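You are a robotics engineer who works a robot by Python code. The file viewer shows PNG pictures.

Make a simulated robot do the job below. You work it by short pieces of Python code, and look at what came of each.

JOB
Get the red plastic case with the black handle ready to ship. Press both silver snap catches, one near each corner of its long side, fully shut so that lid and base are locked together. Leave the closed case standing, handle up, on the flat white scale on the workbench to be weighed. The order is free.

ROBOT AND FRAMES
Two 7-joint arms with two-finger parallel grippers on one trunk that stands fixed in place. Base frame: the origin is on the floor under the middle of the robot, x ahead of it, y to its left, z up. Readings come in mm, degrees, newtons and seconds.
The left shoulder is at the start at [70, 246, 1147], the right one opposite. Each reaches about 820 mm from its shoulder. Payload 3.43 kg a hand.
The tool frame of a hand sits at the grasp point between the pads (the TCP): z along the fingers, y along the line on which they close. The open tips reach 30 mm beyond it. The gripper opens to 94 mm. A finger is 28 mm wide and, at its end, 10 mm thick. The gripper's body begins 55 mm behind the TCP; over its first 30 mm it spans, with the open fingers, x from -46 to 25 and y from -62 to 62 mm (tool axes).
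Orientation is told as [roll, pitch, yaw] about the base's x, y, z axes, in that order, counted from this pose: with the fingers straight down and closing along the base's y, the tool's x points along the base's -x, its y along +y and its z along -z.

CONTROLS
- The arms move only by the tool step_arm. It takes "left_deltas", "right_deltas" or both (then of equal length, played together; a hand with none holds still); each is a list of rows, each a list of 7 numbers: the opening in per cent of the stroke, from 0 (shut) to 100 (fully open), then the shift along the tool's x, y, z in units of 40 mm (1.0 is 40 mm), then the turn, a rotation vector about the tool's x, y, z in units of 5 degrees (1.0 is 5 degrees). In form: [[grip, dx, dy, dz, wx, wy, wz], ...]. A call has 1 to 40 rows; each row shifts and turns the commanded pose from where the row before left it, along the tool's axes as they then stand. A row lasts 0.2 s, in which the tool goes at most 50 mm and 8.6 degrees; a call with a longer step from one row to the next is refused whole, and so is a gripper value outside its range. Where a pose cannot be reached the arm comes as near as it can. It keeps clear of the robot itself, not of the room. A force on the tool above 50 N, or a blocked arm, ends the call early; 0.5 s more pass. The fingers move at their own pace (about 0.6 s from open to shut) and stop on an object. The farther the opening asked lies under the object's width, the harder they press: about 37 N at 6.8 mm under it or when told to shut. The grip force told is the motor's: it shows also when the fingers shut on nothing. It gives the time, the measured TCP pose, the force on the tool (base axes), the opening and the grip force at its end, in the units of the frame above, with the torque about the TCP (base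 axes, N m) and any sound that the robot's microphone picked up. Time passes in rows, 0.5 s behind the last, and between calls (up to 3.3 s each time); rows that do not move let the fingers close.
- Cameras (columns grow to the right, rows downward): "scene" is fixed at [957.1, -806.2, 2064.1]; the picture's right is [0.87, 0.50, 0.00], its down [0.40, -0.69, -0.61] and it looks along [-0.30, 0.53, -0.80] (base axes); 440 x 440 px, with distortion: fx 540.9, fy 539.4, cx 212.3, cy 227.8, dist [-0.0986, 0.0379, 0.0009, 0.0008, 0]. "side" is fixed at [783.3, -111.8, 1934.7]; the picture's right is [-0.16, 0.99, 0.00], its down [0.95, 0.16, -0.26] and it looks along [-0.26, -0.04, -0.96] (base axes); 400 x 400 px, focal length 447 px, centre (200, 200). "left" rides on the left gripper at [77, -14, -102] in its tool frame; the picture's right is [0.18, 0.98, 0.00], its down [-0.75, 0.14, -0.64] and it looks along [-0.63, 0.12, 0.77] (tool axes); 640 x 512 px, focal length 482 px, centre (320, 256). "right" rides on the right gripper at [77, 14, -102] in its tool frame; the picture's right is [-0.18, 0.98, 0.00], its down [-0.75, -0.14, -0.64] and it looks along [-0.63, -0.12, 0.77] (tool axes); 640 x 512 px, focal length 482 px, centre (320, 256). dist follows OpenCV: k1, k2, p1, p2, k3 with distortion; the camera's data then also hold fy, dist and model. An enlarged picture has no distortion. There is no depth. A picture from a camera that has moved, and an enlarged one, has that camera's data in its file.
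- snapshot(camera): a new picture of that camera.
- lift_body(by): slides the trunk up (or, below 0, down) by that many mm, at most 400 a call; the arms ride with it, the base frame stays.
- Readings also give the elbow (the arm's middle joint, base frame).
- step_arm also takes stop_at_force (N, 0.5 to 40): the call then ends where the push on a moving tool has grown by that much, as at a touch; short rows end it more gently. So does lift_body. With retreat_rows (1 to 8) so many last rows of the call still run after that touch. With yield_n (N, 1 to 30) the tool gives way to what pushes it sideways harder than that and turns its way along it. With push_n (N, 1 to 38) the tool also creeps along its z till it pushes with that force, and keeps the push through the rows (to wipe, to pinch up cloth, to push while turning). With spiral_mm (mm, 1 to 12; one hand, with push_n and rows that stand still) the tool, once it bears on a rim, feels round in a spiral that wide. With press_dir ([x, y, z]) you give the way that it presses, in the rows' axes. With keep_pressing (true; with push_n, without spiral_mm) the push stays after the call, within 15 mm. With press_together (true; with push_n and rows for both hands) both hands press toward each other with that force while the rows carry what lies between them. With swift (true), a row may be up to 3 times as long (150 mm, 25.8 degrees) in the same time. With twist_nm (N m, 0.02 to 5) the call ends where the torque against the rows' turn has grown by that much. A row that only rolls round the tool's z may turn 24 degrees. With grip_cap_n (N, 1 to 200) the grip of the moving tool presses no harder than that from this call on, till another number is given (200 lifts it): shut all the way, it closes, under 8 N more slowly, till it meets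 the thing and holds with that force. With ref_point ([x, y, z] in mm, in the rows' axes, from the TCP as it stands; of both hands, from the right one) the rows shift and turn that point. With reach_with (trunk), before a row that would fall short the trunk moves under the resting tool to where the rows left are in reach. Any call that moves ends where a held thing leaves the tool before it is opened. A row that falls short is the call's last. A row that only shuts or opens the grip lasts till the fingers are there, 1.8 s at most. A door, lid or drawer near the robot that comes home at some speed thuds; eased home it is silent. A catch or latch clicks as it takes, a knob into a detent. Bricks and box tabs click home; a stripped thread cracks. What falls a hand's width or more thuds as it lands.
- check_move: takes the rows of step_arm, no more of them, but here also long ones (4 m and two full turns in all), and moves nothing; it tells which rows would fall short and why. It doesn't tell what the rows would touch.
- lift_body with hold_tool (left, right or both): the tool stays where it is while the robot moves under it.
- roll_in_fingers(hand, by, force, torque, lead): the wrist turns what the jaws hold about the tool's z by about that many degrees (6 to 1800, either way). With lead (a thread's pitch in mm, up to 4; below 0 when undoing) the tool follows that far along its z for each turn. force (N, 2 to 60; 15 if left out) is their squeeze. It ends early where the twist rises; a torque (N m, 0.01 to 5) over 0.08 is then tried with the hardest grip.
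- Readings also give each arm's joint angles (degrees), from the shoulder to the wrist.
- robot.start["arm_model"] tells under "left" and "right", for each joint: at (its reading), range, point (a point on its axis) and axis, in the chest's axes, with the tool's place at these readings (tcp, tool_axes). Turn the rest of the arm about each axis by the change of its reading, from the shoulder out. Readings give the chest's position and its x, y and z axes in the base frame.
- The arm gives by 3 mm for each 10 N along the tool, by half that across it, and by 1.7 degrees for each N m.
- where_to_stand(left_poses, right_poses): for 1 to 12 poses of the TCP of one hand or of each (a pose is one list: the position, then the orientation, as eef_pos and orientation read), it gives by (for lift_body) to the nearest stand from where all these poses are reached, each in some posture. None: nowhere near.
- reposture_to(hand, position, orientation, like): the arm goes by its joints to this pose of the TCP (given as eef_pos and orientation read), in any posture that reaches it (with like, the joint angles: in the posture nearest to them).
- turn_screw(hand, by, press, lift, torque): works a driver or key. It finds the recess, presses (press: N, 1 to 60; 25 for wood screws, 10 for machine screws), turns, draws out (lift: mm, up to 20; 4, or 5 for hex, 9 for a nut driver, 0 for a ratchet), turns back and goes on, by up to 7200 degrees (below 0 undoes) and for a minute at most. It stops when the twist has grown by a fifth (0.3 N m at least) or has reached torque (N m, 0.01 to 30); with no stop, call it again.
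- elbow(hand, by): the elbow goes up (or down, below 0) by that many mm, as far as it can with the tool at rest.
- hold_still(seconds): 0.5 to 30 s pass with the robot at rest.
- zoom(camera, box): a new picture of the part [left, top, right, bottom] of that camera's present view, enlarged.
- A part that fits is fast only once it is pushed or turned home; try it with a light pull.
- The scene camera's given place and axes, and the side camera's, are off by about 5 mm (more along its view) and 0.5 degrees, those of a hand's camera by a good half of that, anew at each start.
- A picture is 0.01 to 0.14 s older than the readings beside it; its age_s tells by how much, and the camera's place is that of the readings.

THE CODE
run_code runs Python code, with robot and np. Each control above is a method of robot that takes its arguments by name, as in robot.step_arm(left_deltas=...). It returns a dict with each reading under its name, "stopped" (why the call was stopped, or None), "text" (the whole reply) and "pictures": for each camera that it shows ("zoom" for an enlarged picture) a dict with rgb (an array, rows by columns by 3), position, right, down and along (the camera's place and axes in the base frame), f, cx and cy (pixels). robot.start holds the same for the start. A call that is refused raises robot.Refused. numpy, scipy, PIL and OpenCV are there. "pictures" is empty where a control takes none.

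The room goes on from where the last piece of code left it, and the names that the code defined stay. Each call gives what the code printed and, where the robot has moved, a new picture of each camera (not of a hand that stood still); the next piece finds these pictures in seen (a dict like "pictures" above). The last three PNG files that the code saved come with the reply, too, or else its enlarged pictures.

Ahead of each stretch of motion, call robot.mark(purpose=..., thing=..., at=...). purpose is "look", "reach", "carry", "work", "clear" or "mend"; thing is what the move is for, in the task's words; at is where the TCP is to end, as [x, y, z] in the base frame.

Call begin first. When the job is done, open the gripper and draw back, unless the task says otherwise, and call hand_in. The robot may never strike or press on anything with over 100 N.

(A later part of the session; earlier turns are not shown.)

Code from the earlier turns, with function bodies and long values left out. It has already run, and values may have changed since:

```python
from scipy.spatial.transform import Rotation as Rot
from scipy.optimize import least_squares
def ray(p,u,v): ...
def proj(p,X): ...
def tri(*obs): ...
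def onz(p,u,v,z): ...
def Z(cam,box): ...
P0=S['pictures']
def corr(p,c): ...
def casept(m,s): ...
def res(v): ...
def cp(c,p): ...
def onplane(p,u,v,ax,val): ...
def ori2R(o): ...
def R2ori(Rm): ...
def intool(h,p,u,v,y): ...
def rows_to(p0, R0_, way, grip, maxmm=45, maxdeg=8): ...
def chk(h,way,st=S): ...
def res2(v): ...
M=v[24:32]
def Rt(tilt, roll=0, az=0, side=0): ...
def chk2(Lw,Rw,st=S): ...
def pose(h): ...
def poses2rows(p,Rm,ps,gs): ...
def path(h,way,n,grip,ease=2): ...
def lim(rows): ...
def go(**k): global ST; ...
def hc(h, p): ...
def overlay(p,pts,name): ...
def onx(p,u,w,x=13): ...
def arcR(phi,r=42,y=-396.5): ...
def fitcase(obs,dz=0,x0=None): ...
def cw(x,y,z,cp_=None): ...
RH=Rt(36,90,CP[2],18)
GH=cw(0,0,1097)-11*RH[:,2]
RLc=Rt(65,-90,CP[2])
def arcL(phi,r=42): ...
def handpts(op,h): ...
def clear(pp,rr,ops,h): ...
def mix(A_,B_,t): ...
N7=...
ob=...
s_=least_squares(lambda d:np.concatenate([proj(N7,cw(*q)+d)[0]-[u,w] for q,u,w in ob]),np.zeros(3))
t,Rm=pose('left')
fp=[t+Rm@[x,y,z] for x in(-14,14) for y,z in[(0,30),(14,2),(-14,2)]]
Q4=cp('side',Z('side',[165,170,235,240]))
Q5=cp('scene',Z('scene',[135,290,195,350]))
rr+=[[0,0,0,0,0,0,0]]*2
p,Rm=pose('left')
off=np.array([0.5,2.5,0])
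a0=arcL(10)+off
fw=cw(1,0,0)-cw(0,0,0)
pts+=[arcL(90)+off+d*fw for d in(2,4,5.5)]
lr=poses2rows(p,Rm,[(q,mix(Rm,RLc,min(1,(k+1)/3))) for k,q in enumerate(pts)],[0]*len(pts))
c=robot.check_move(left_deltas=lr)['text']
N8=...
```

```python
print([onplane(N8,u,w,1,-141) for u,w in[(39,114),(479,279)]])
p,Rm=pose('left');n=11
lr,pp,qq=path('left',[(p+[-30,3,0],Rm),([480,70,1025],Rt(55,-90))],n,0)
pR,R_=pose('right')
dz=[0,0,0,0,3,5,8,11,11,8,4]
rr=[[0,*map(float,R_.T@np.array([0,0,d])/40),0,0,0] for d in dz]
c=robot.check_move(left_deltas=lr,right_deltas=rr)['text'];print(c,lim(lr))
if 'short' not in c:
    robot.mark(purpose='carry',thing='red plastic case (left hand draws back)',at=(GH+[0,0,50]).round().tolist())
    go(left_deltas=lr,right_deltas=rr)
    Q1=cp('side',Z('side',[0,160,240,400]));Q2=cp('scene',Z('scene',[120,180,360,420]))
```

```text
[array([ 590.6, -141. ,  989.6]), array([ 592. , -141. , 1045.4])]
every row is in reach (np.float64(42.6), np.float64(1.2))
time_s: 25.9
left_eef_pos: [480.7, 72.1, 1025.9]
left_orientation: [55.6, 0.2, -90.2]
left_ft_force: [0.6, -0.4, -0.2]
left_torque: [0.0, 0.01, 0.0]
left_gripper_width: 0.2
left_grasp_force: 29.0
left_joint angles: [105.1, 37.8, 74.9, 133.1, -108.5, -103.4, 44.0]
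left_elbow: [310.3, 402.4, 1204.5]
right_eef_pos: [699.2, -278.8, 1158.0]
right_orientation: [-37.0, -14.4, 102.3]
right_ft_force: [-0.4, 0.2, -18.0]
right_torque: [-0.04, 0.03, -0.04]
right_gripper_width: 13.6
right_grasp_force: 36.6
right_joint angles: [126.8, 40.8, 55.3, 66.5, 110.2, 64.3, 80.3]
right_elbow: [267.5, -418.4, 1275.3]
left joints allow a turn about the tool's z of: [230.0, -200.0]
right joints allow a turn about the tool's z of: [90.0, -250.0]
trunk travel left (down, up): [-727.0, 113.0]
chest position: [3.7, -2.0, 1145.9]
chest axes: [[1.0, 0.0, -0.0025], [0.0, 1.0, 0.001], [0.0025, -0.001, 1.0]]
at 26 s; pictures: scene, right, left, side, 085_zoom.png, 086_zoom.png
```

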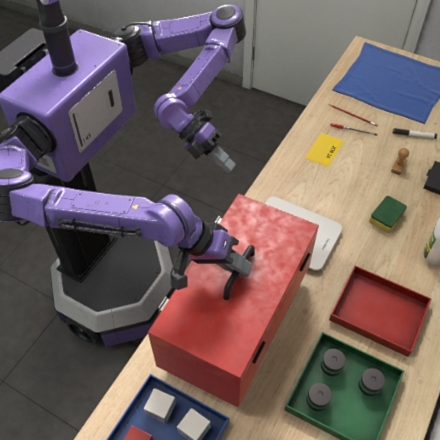

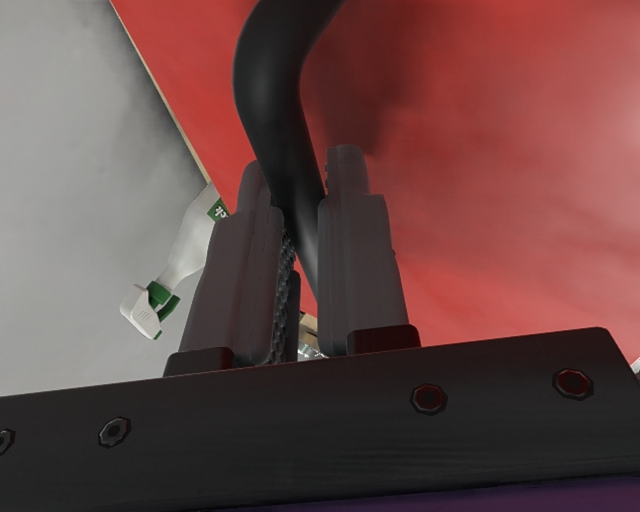

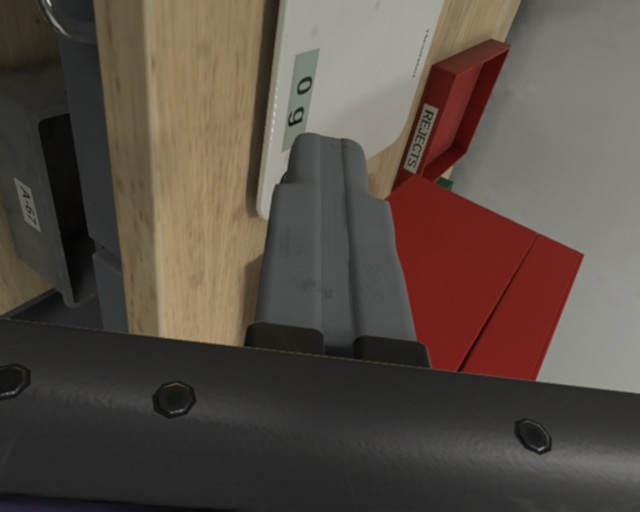

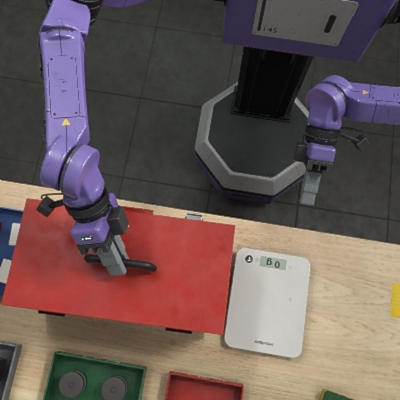

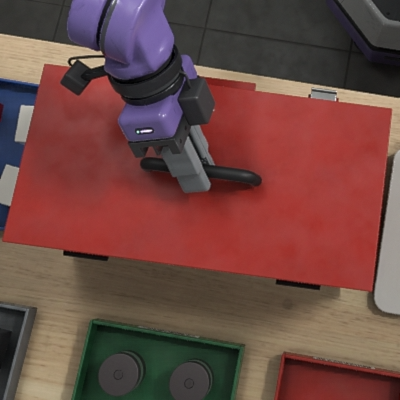

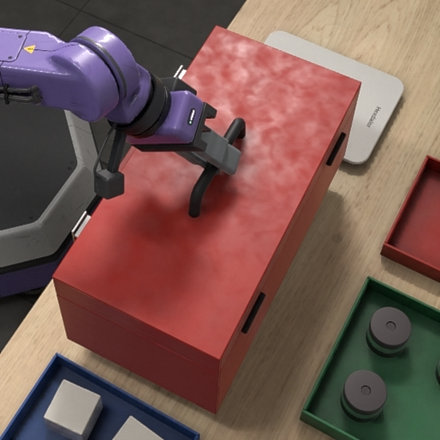

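```python
def fit6(obs,x0):
    def f(a):
        Rc=Rot.from_euler('xyz',a[3:],degrees=True)
        return np.concatenate([proj(p,a[:3]+Rc.apply([s[0]*M[3]/2,s[1]*M[4]/2,M[5+s[2]]-M[5]]))[0]-[u,w] for s,p,u,w in obs])
    s_=least_squares(f,np.array(x0,float));print(np.round(s_.x,2),np.round(s_.fun,1));return s_.x
C6=fit6([((-1,-1,2),Q1,44.5,64),((1,-1,2),Q1,3,241),((1,1,2),Q1,372,291),((-1,1,2),Q1,392,109),((-1,-1,2),Q2,53,276),((1,-1,2),Q2,219,360),((1,1,2),Q2,361,83),((-1,1,2),Q2,217,26),((1,-1,0),Q2,216,414),((-1,-1,0),Q2,68,338)],[705,-275,954,0,0,1.7])
sc=cp('scene',P0['scene'])
print('sponge',[onz(sc,u,w,935) for u,w in[(371,216),(387,195),(407,205),(392,228)]],'bottle',onz(sc,426,258,905),'stamp',onz(sc,398,170,905),'tray',onz(sc,356,266,935))
pR,R_=pose('right');Tz=Rot.from_euler('z',-C6[5],degrees=True).as_matrix()
Rd=Tz@R_;GD=np.array([743.5,27,920.3])+Tz@(pR-C6[:3]);print(GD)
rr,pp,qq=path('right',[((pR+GD)/2*[1,1,0]+[0,0,pR[2]],mix(R_,Rd,.5)),(GD+[-3,-25,24],Rd),(GD+[0,0,11],Rd)],15,0,ease=4)
print(np.round(pp),lim(rr),robot.check_move(right_deltas=rr)['text'])
```

```text
[ 7.0608e+02 -2.7449e+02  9.5309e+02 -4.8000e-01 -2.7000e-01  1.9800e+00] [ 1.  -0.3 -0.6 -0.3 -0.   0.1  0.5 -0.2 -0.2  1.1  1.3 -0.2  1.  -0.7
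 -0.5  0.5 -0.2  0.3 -1.2 -0.1]
sponge [array([876.7, 163.1, 935. ]), array([890.6, 255.6, 935. ]), array([950.3, 248.3, 935. ]), array([939.1, 152. , 935. ])] bottle [1048.2  127.1  905. ] stamp [886.4 393.8 905. ] tray [898.  -7. 935.]
[ 736.47075679   22.93267109 1125.21250233]
[[ 700. -273. 1158.]
 [ 701. -262. 1158.]
 [ 703. -245. 1158.]
 [ 706. -223. 1158.]
 [ 709. -196. 1158.]
 [ 713. -168. 1158.]
 [ 716. -140. 1158.]
 [ 720. -112. 1158.]
 [ 723.  -84. 1157.]
 [ 727.  -56. 1155.]
 [ 730.  -28. 1153.]
 [ 733.   -7. 1150.]
 [ 735.    8. 1145.]
 [ 736.   18. 1139.]
 [ 736.   23. 1136.]] (np.float64(28.5), np.float64(0.2)) every row is in reach
at 26 s; pictures: scene, side
```

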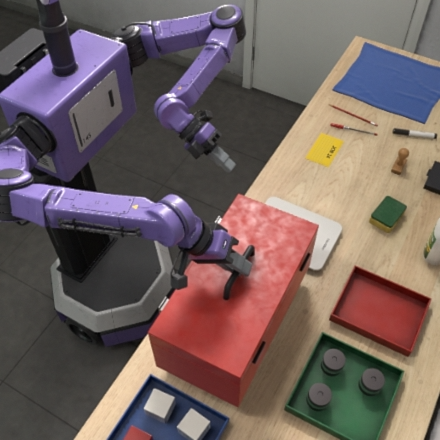

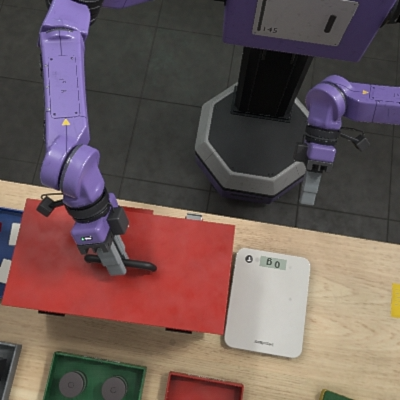

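```python
robot.mark(purpose='carry',thing='red plastic case onto the white scale',at=GD.round().tolist())
go(right_deltas=rr)
Q1=cp('side',Z('side',[160,160,400,400]));Q2=cp('scene',Z('scene',[200,90,400,290]))
```

```text
time_s: 30.2
left_eef_pos: [481.4, 73.2, 1025.5]
left_orientation: [55.4, 0.0, -90.1]
left_ft_force: [0.2, 0.0, 0.1]
left_torque: [-0.03, 0.01, 0.01]
left_gripper_width: 0.2
left_grasp_force: 29.0
left_joint angles: [105.1, 37.8, 74.9, 133.0, -108.3, -103.4, 44.0]
left_elbow: [310.3, 402.4, 1204.5]
right_eef_pos: [736.4, 23.8, 1134.9]
right_orientation: [-37.1, -14.4, 100.5]
right_ft_force: [0.4, 0.7, -16.9]
right_torque: [0.02, -0.08, -0.12]
right_gripper_width: 13.6
right_grasp_force: 36.9
right_joint angles: [114.0, -3.7, 60.0, 35.9, 107.7, 62.4, 102.9]
right_elbow: [338.1, -202.0, 1247.6]
right joints allow a turn about the tool's z of: [70.0, -270.0]
trunk travel left (down, up): [-727.0, 113.0]
chest position: [1.9, 0.9, 1145.6]
chest axes: [[1.0, 0.0, -0.003], [0.0, 1.0, -0.0002], [0.003, 0.0002, 1.0]]
at 30 s; pictures: scene, right, side, 091_zoom.png, 092_zoom.png
```

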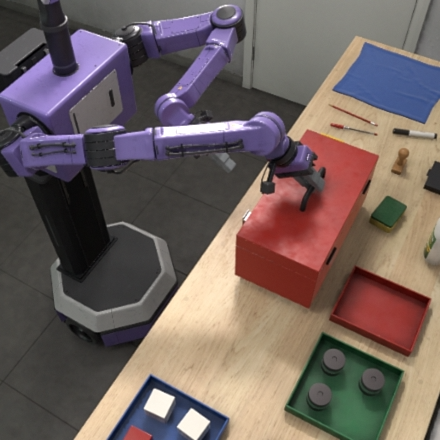

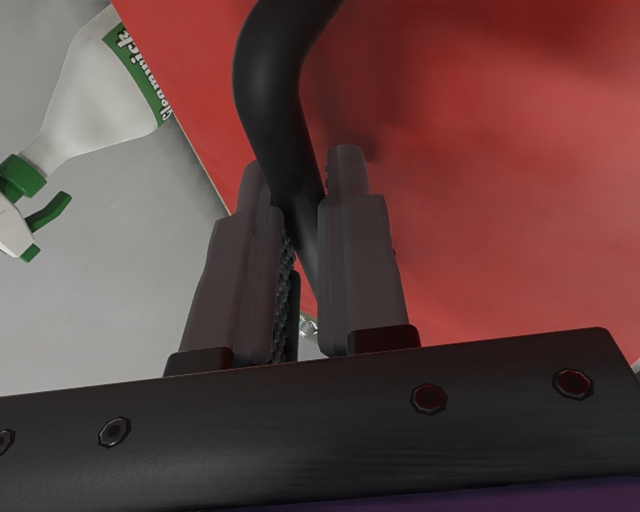

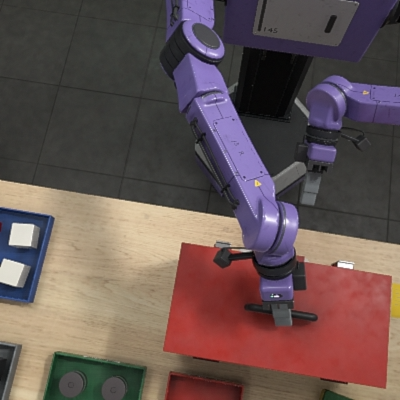

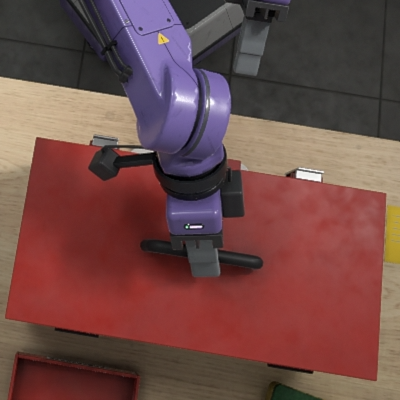

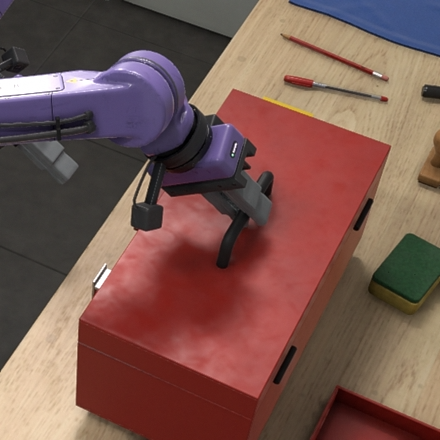

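```python
C6=fit6([((-1,-1,2),Q1,36,137),((1,-1,2),Q1,5,318),((1,1,2),Q1,377,380),((-1,1,2),Q1,386.5,193),((-1,-1,2),Q2,79,319),((1,-1,2),Q2,258,399),((1,1,2),Q2,391,145),((-1,1,2),Q2,233,89),((-1,-1,0),Q2,77,405)],[743,27,930,0,0,0])
N9=hc('left',Z('left',[200,0,500,240]))
```

```text
[ 7.4358e+02  2.4890e+01  9.3217e+02 -4.8000e-01 -4.7000e-01  3.4000e-01] [ 0.3 -0.2 -0.2 -0.   0.9  1.  -0.3  0.  -0.1  1.2  0.4 -0.6  0.1 -0.
 -0.5  0.4 -1.2 -0.5]
at 30 s; pictures: 094_zoom.png
```

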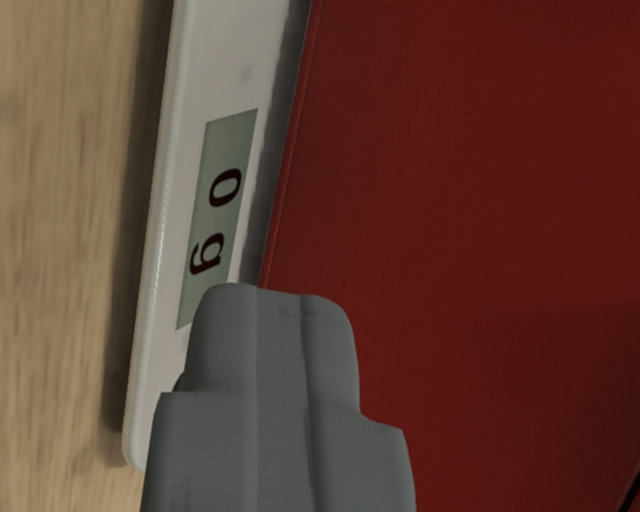

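```python
pR,R_=pose('right')
rr=[[0,*map(float,R_.T@np.array(d)/40),0,0,0] for d in [(0.3,1,-3),(0.3,.7,-3.5),(0,0,-3)]+[(0,0,-1.6)]*8]
robot.mark(purpose='carry',thing='red plastic case onto the white scale',at=GD.round().tolist())
go(right_deltas=rr,stop_at_force=14)
N9=hc('left',Z('left',[200,0,500,240]))
```

```text
time_s: 32.7
left_eef_pos: [479.0, 72.5, 1026.0]
left_orientation: [55.4, 0.0, -90.1]
left_ft_force: [0.7, 0.1, -0.3]
left_torque: [-0.02, -0.01, 0.03]
left_gripper_width: 0.2
left_grasp_force: 28.7
left_joint angles: [105.1, 37.8, 74.9, 133.0, -108.3, -103.4, 44.0]
left_elbow: [310.3, 402.4, 1204.5]
right_eef_pos: [735.4, 24.1, 1125.1]
right_orientation: [-37.2, -14.8, 100.2]
right_ft_force: [1.2, 1.3, -8.6]
right_torque: [0.06, 0.15, -0.01]
right_gripper_width: 13.5
right_grasp_force: 37.2
right_joint angles: [113.4, -3.1, 60.0, 37.4, 107.3, 60.7, 104.7]
right_elbow: [340.4, -203.5, 1246.0]
right joints allow a turn about the tool's z of: [70.0, -270.0]
trunk travel left (down, up): [-726.0, 114.0]
chest position: [1.8, -0.8, 1145.8]
chest axes: [[1.0, 0.0001, -0.0017], [-0.0001, 1.0, -0.0004], [0.0017, 0.0004, 1.0]]
stopped in row 10 (right hand): the force on the tool changed by as much as was asked; the commanded pose now lies on the row's line, as far along as the tool got
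at 33 s; pictures: scene, right, side, 096_zoom.png
```

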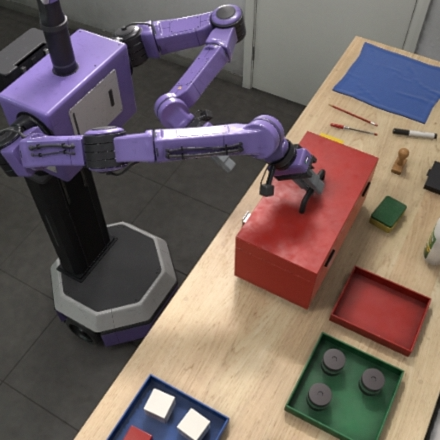

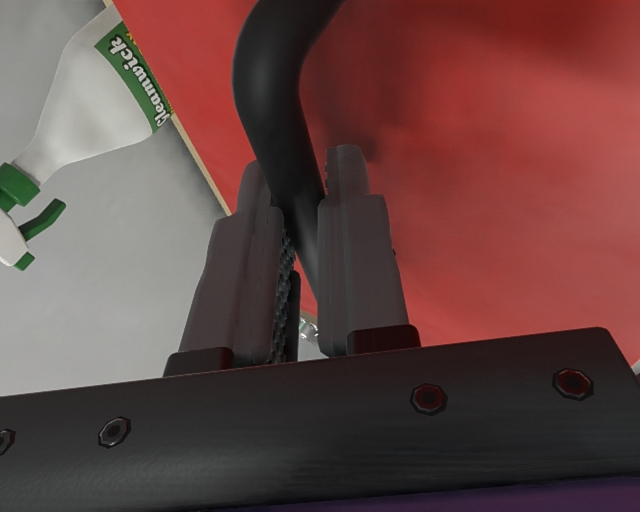

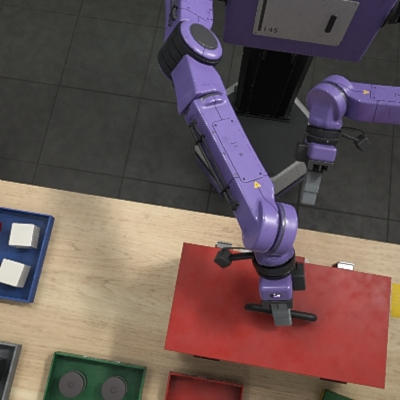

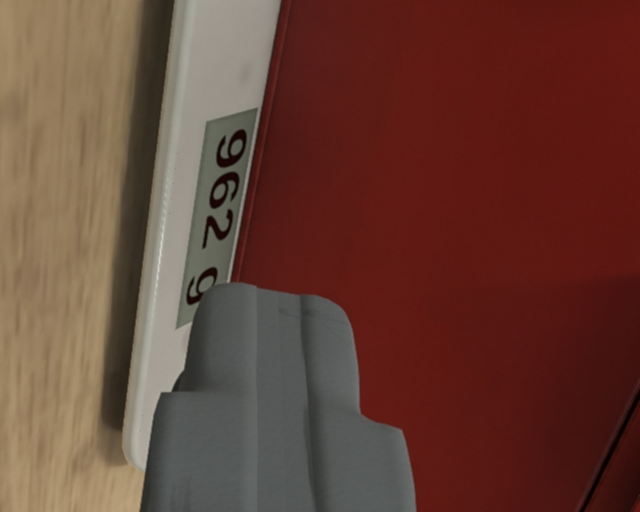

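```python
pR,R_=pose('right');end=np.array([590,-90,1225.]);n=9
rr,pp,qq=path('right',[(pR-55*R_[:,2],R_),(end,R_)],n,[28]*4+[100]*5)
rr=[[28,0,0,0,0,0,0]]+rr
lr=[[0,0,0,0,0,0,0]]*5+[[100,0,0,0,0,0,0]]*5
c=robot.check_move(left_deltas=lr,right_deltas=rr)['text'];print(c,lim(rr),np.round((pp-pR)@R_,1)[:4])
if 'short' not in c:
    robot.mark(purpose='clear',thing='black handle of the red case',at=end.tolist())
    go(left_deltas=lr,right_deltas=rr)
    Q1=cp('side',Z('side',[160,160,400,400]));Q2=cp('scene',Z('scene',[210,115,410,315]));Q3=cp('side',Z('side',[205,215,365,300]))
```

```text
every row is in reach (np.float64(32.8), np.float64(0.0)) [[ -0.8  -0.9 -10.7]
 [ -1.5  -2.  -32.1]
 [  0.9   1.3 -60.8]
 [  6.7   8.  -88. ]]
time_s: 37.8
left_eef_pos: [480.5, 71.6, 1024.8]
left_orientation: [55.5, 0.1, -90.3]
left_ft_force: [-0.2, 0.1, -0.3]
left_torque: [-0.02, 0.02, -0.02]
left_gripper_width: 94.2
left_grasp_force: 0.1
left_joint angles: [105.0, 37.5, 74.8, 132.5, -108.6, -103.0, 43.8]
left_elbow: [312.3, 400.9, 1201.9]
right_eef_pos: [593.2, -90.6, 1222.1]
right_orientation: [-37.4, -14.2, 100.4]
right_ft_force: [-0.1, -0.3, -0.5]
right_torque: [-0.01, -0.01, 0.02]
right_gripper_width: 93.6
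right_grasp_force: 0.1
right_joint angles: [142.9, 31.2, 57.2, 90.6, 101.7, 62.6, 118.6]
right_elbow: [236.4, -374.3, 1345.5]
left joints allow a turn about the tool's z of: [230.0, -200.0]
right joints allow a turn about the tool's z of: [50.0, -290.0]
trunk travel left (down, up): [-726.0, 114.0]
chest position: [0.5, 0.0, 1146.3]
chest axes: [[1.0, 0.0, -0.0002], [0.0, 1.0, 0.0001], [0.0002, -0.0001, 1.0]]
at 38 s; pictures: scene, right, left, side, 100_zoom.png, 101_zoom.png, 102_zoom.png
```

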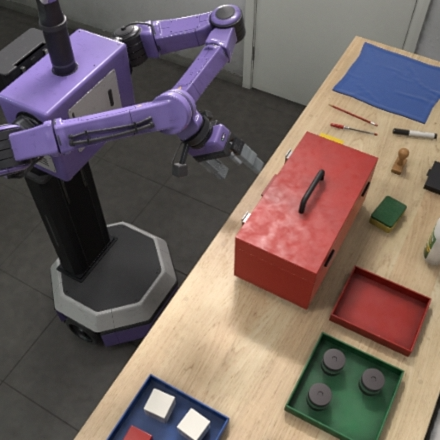

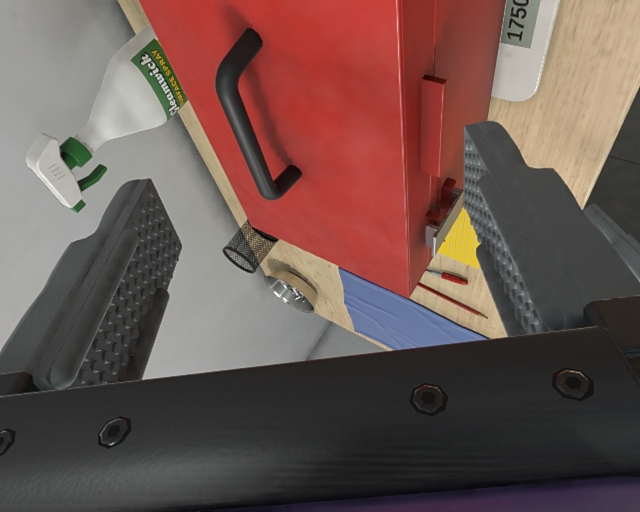

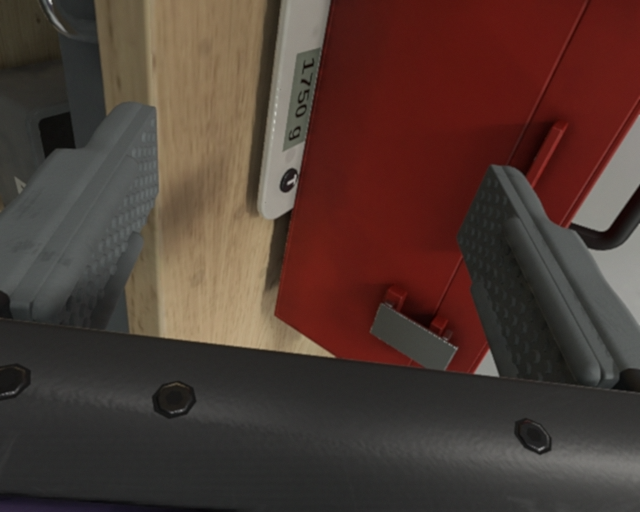

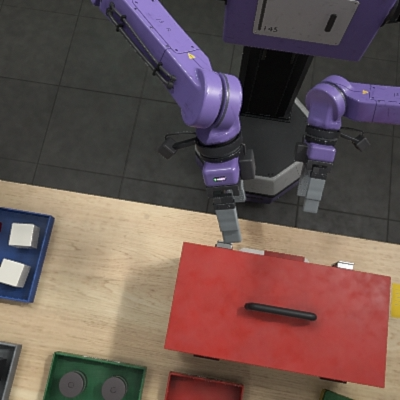

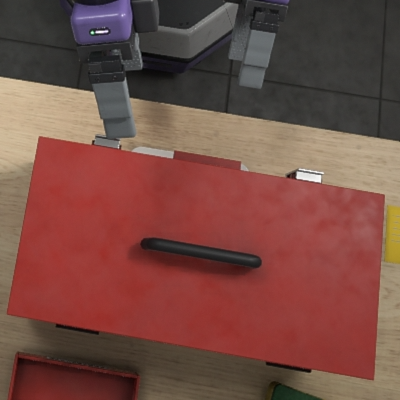

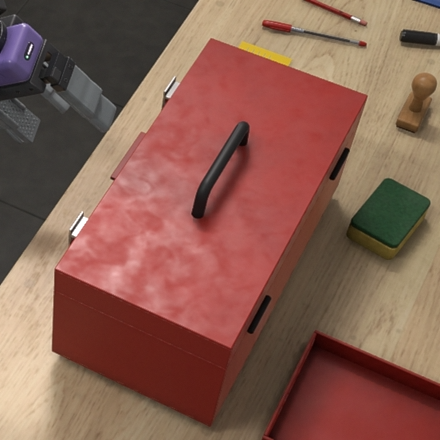

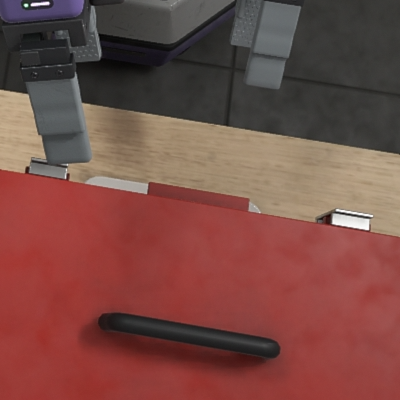

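```python
N10=hc('left',Z('left',[355,275,480,375]));N11=hc('right',Z('right',[385,165,510,265]))
```

```text
at 38 s; pictures: 104_zoom.png, 105_zoom.png
```

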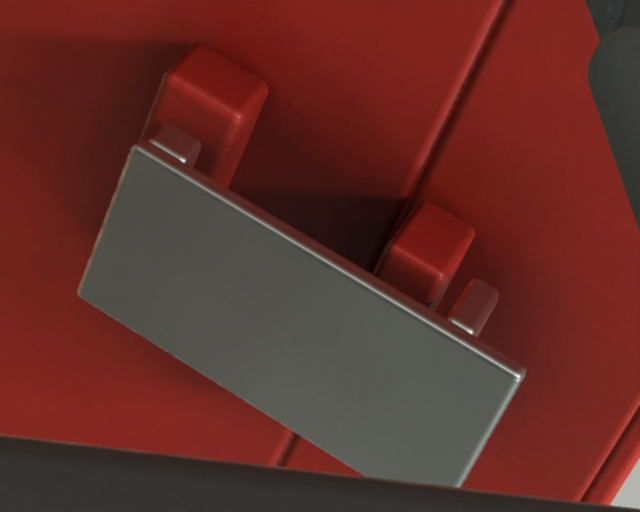

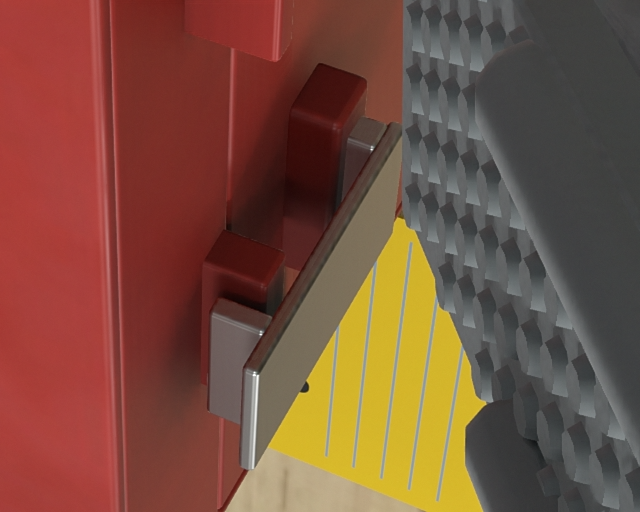

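Request:
hand_in()

```text
Handed in.
```

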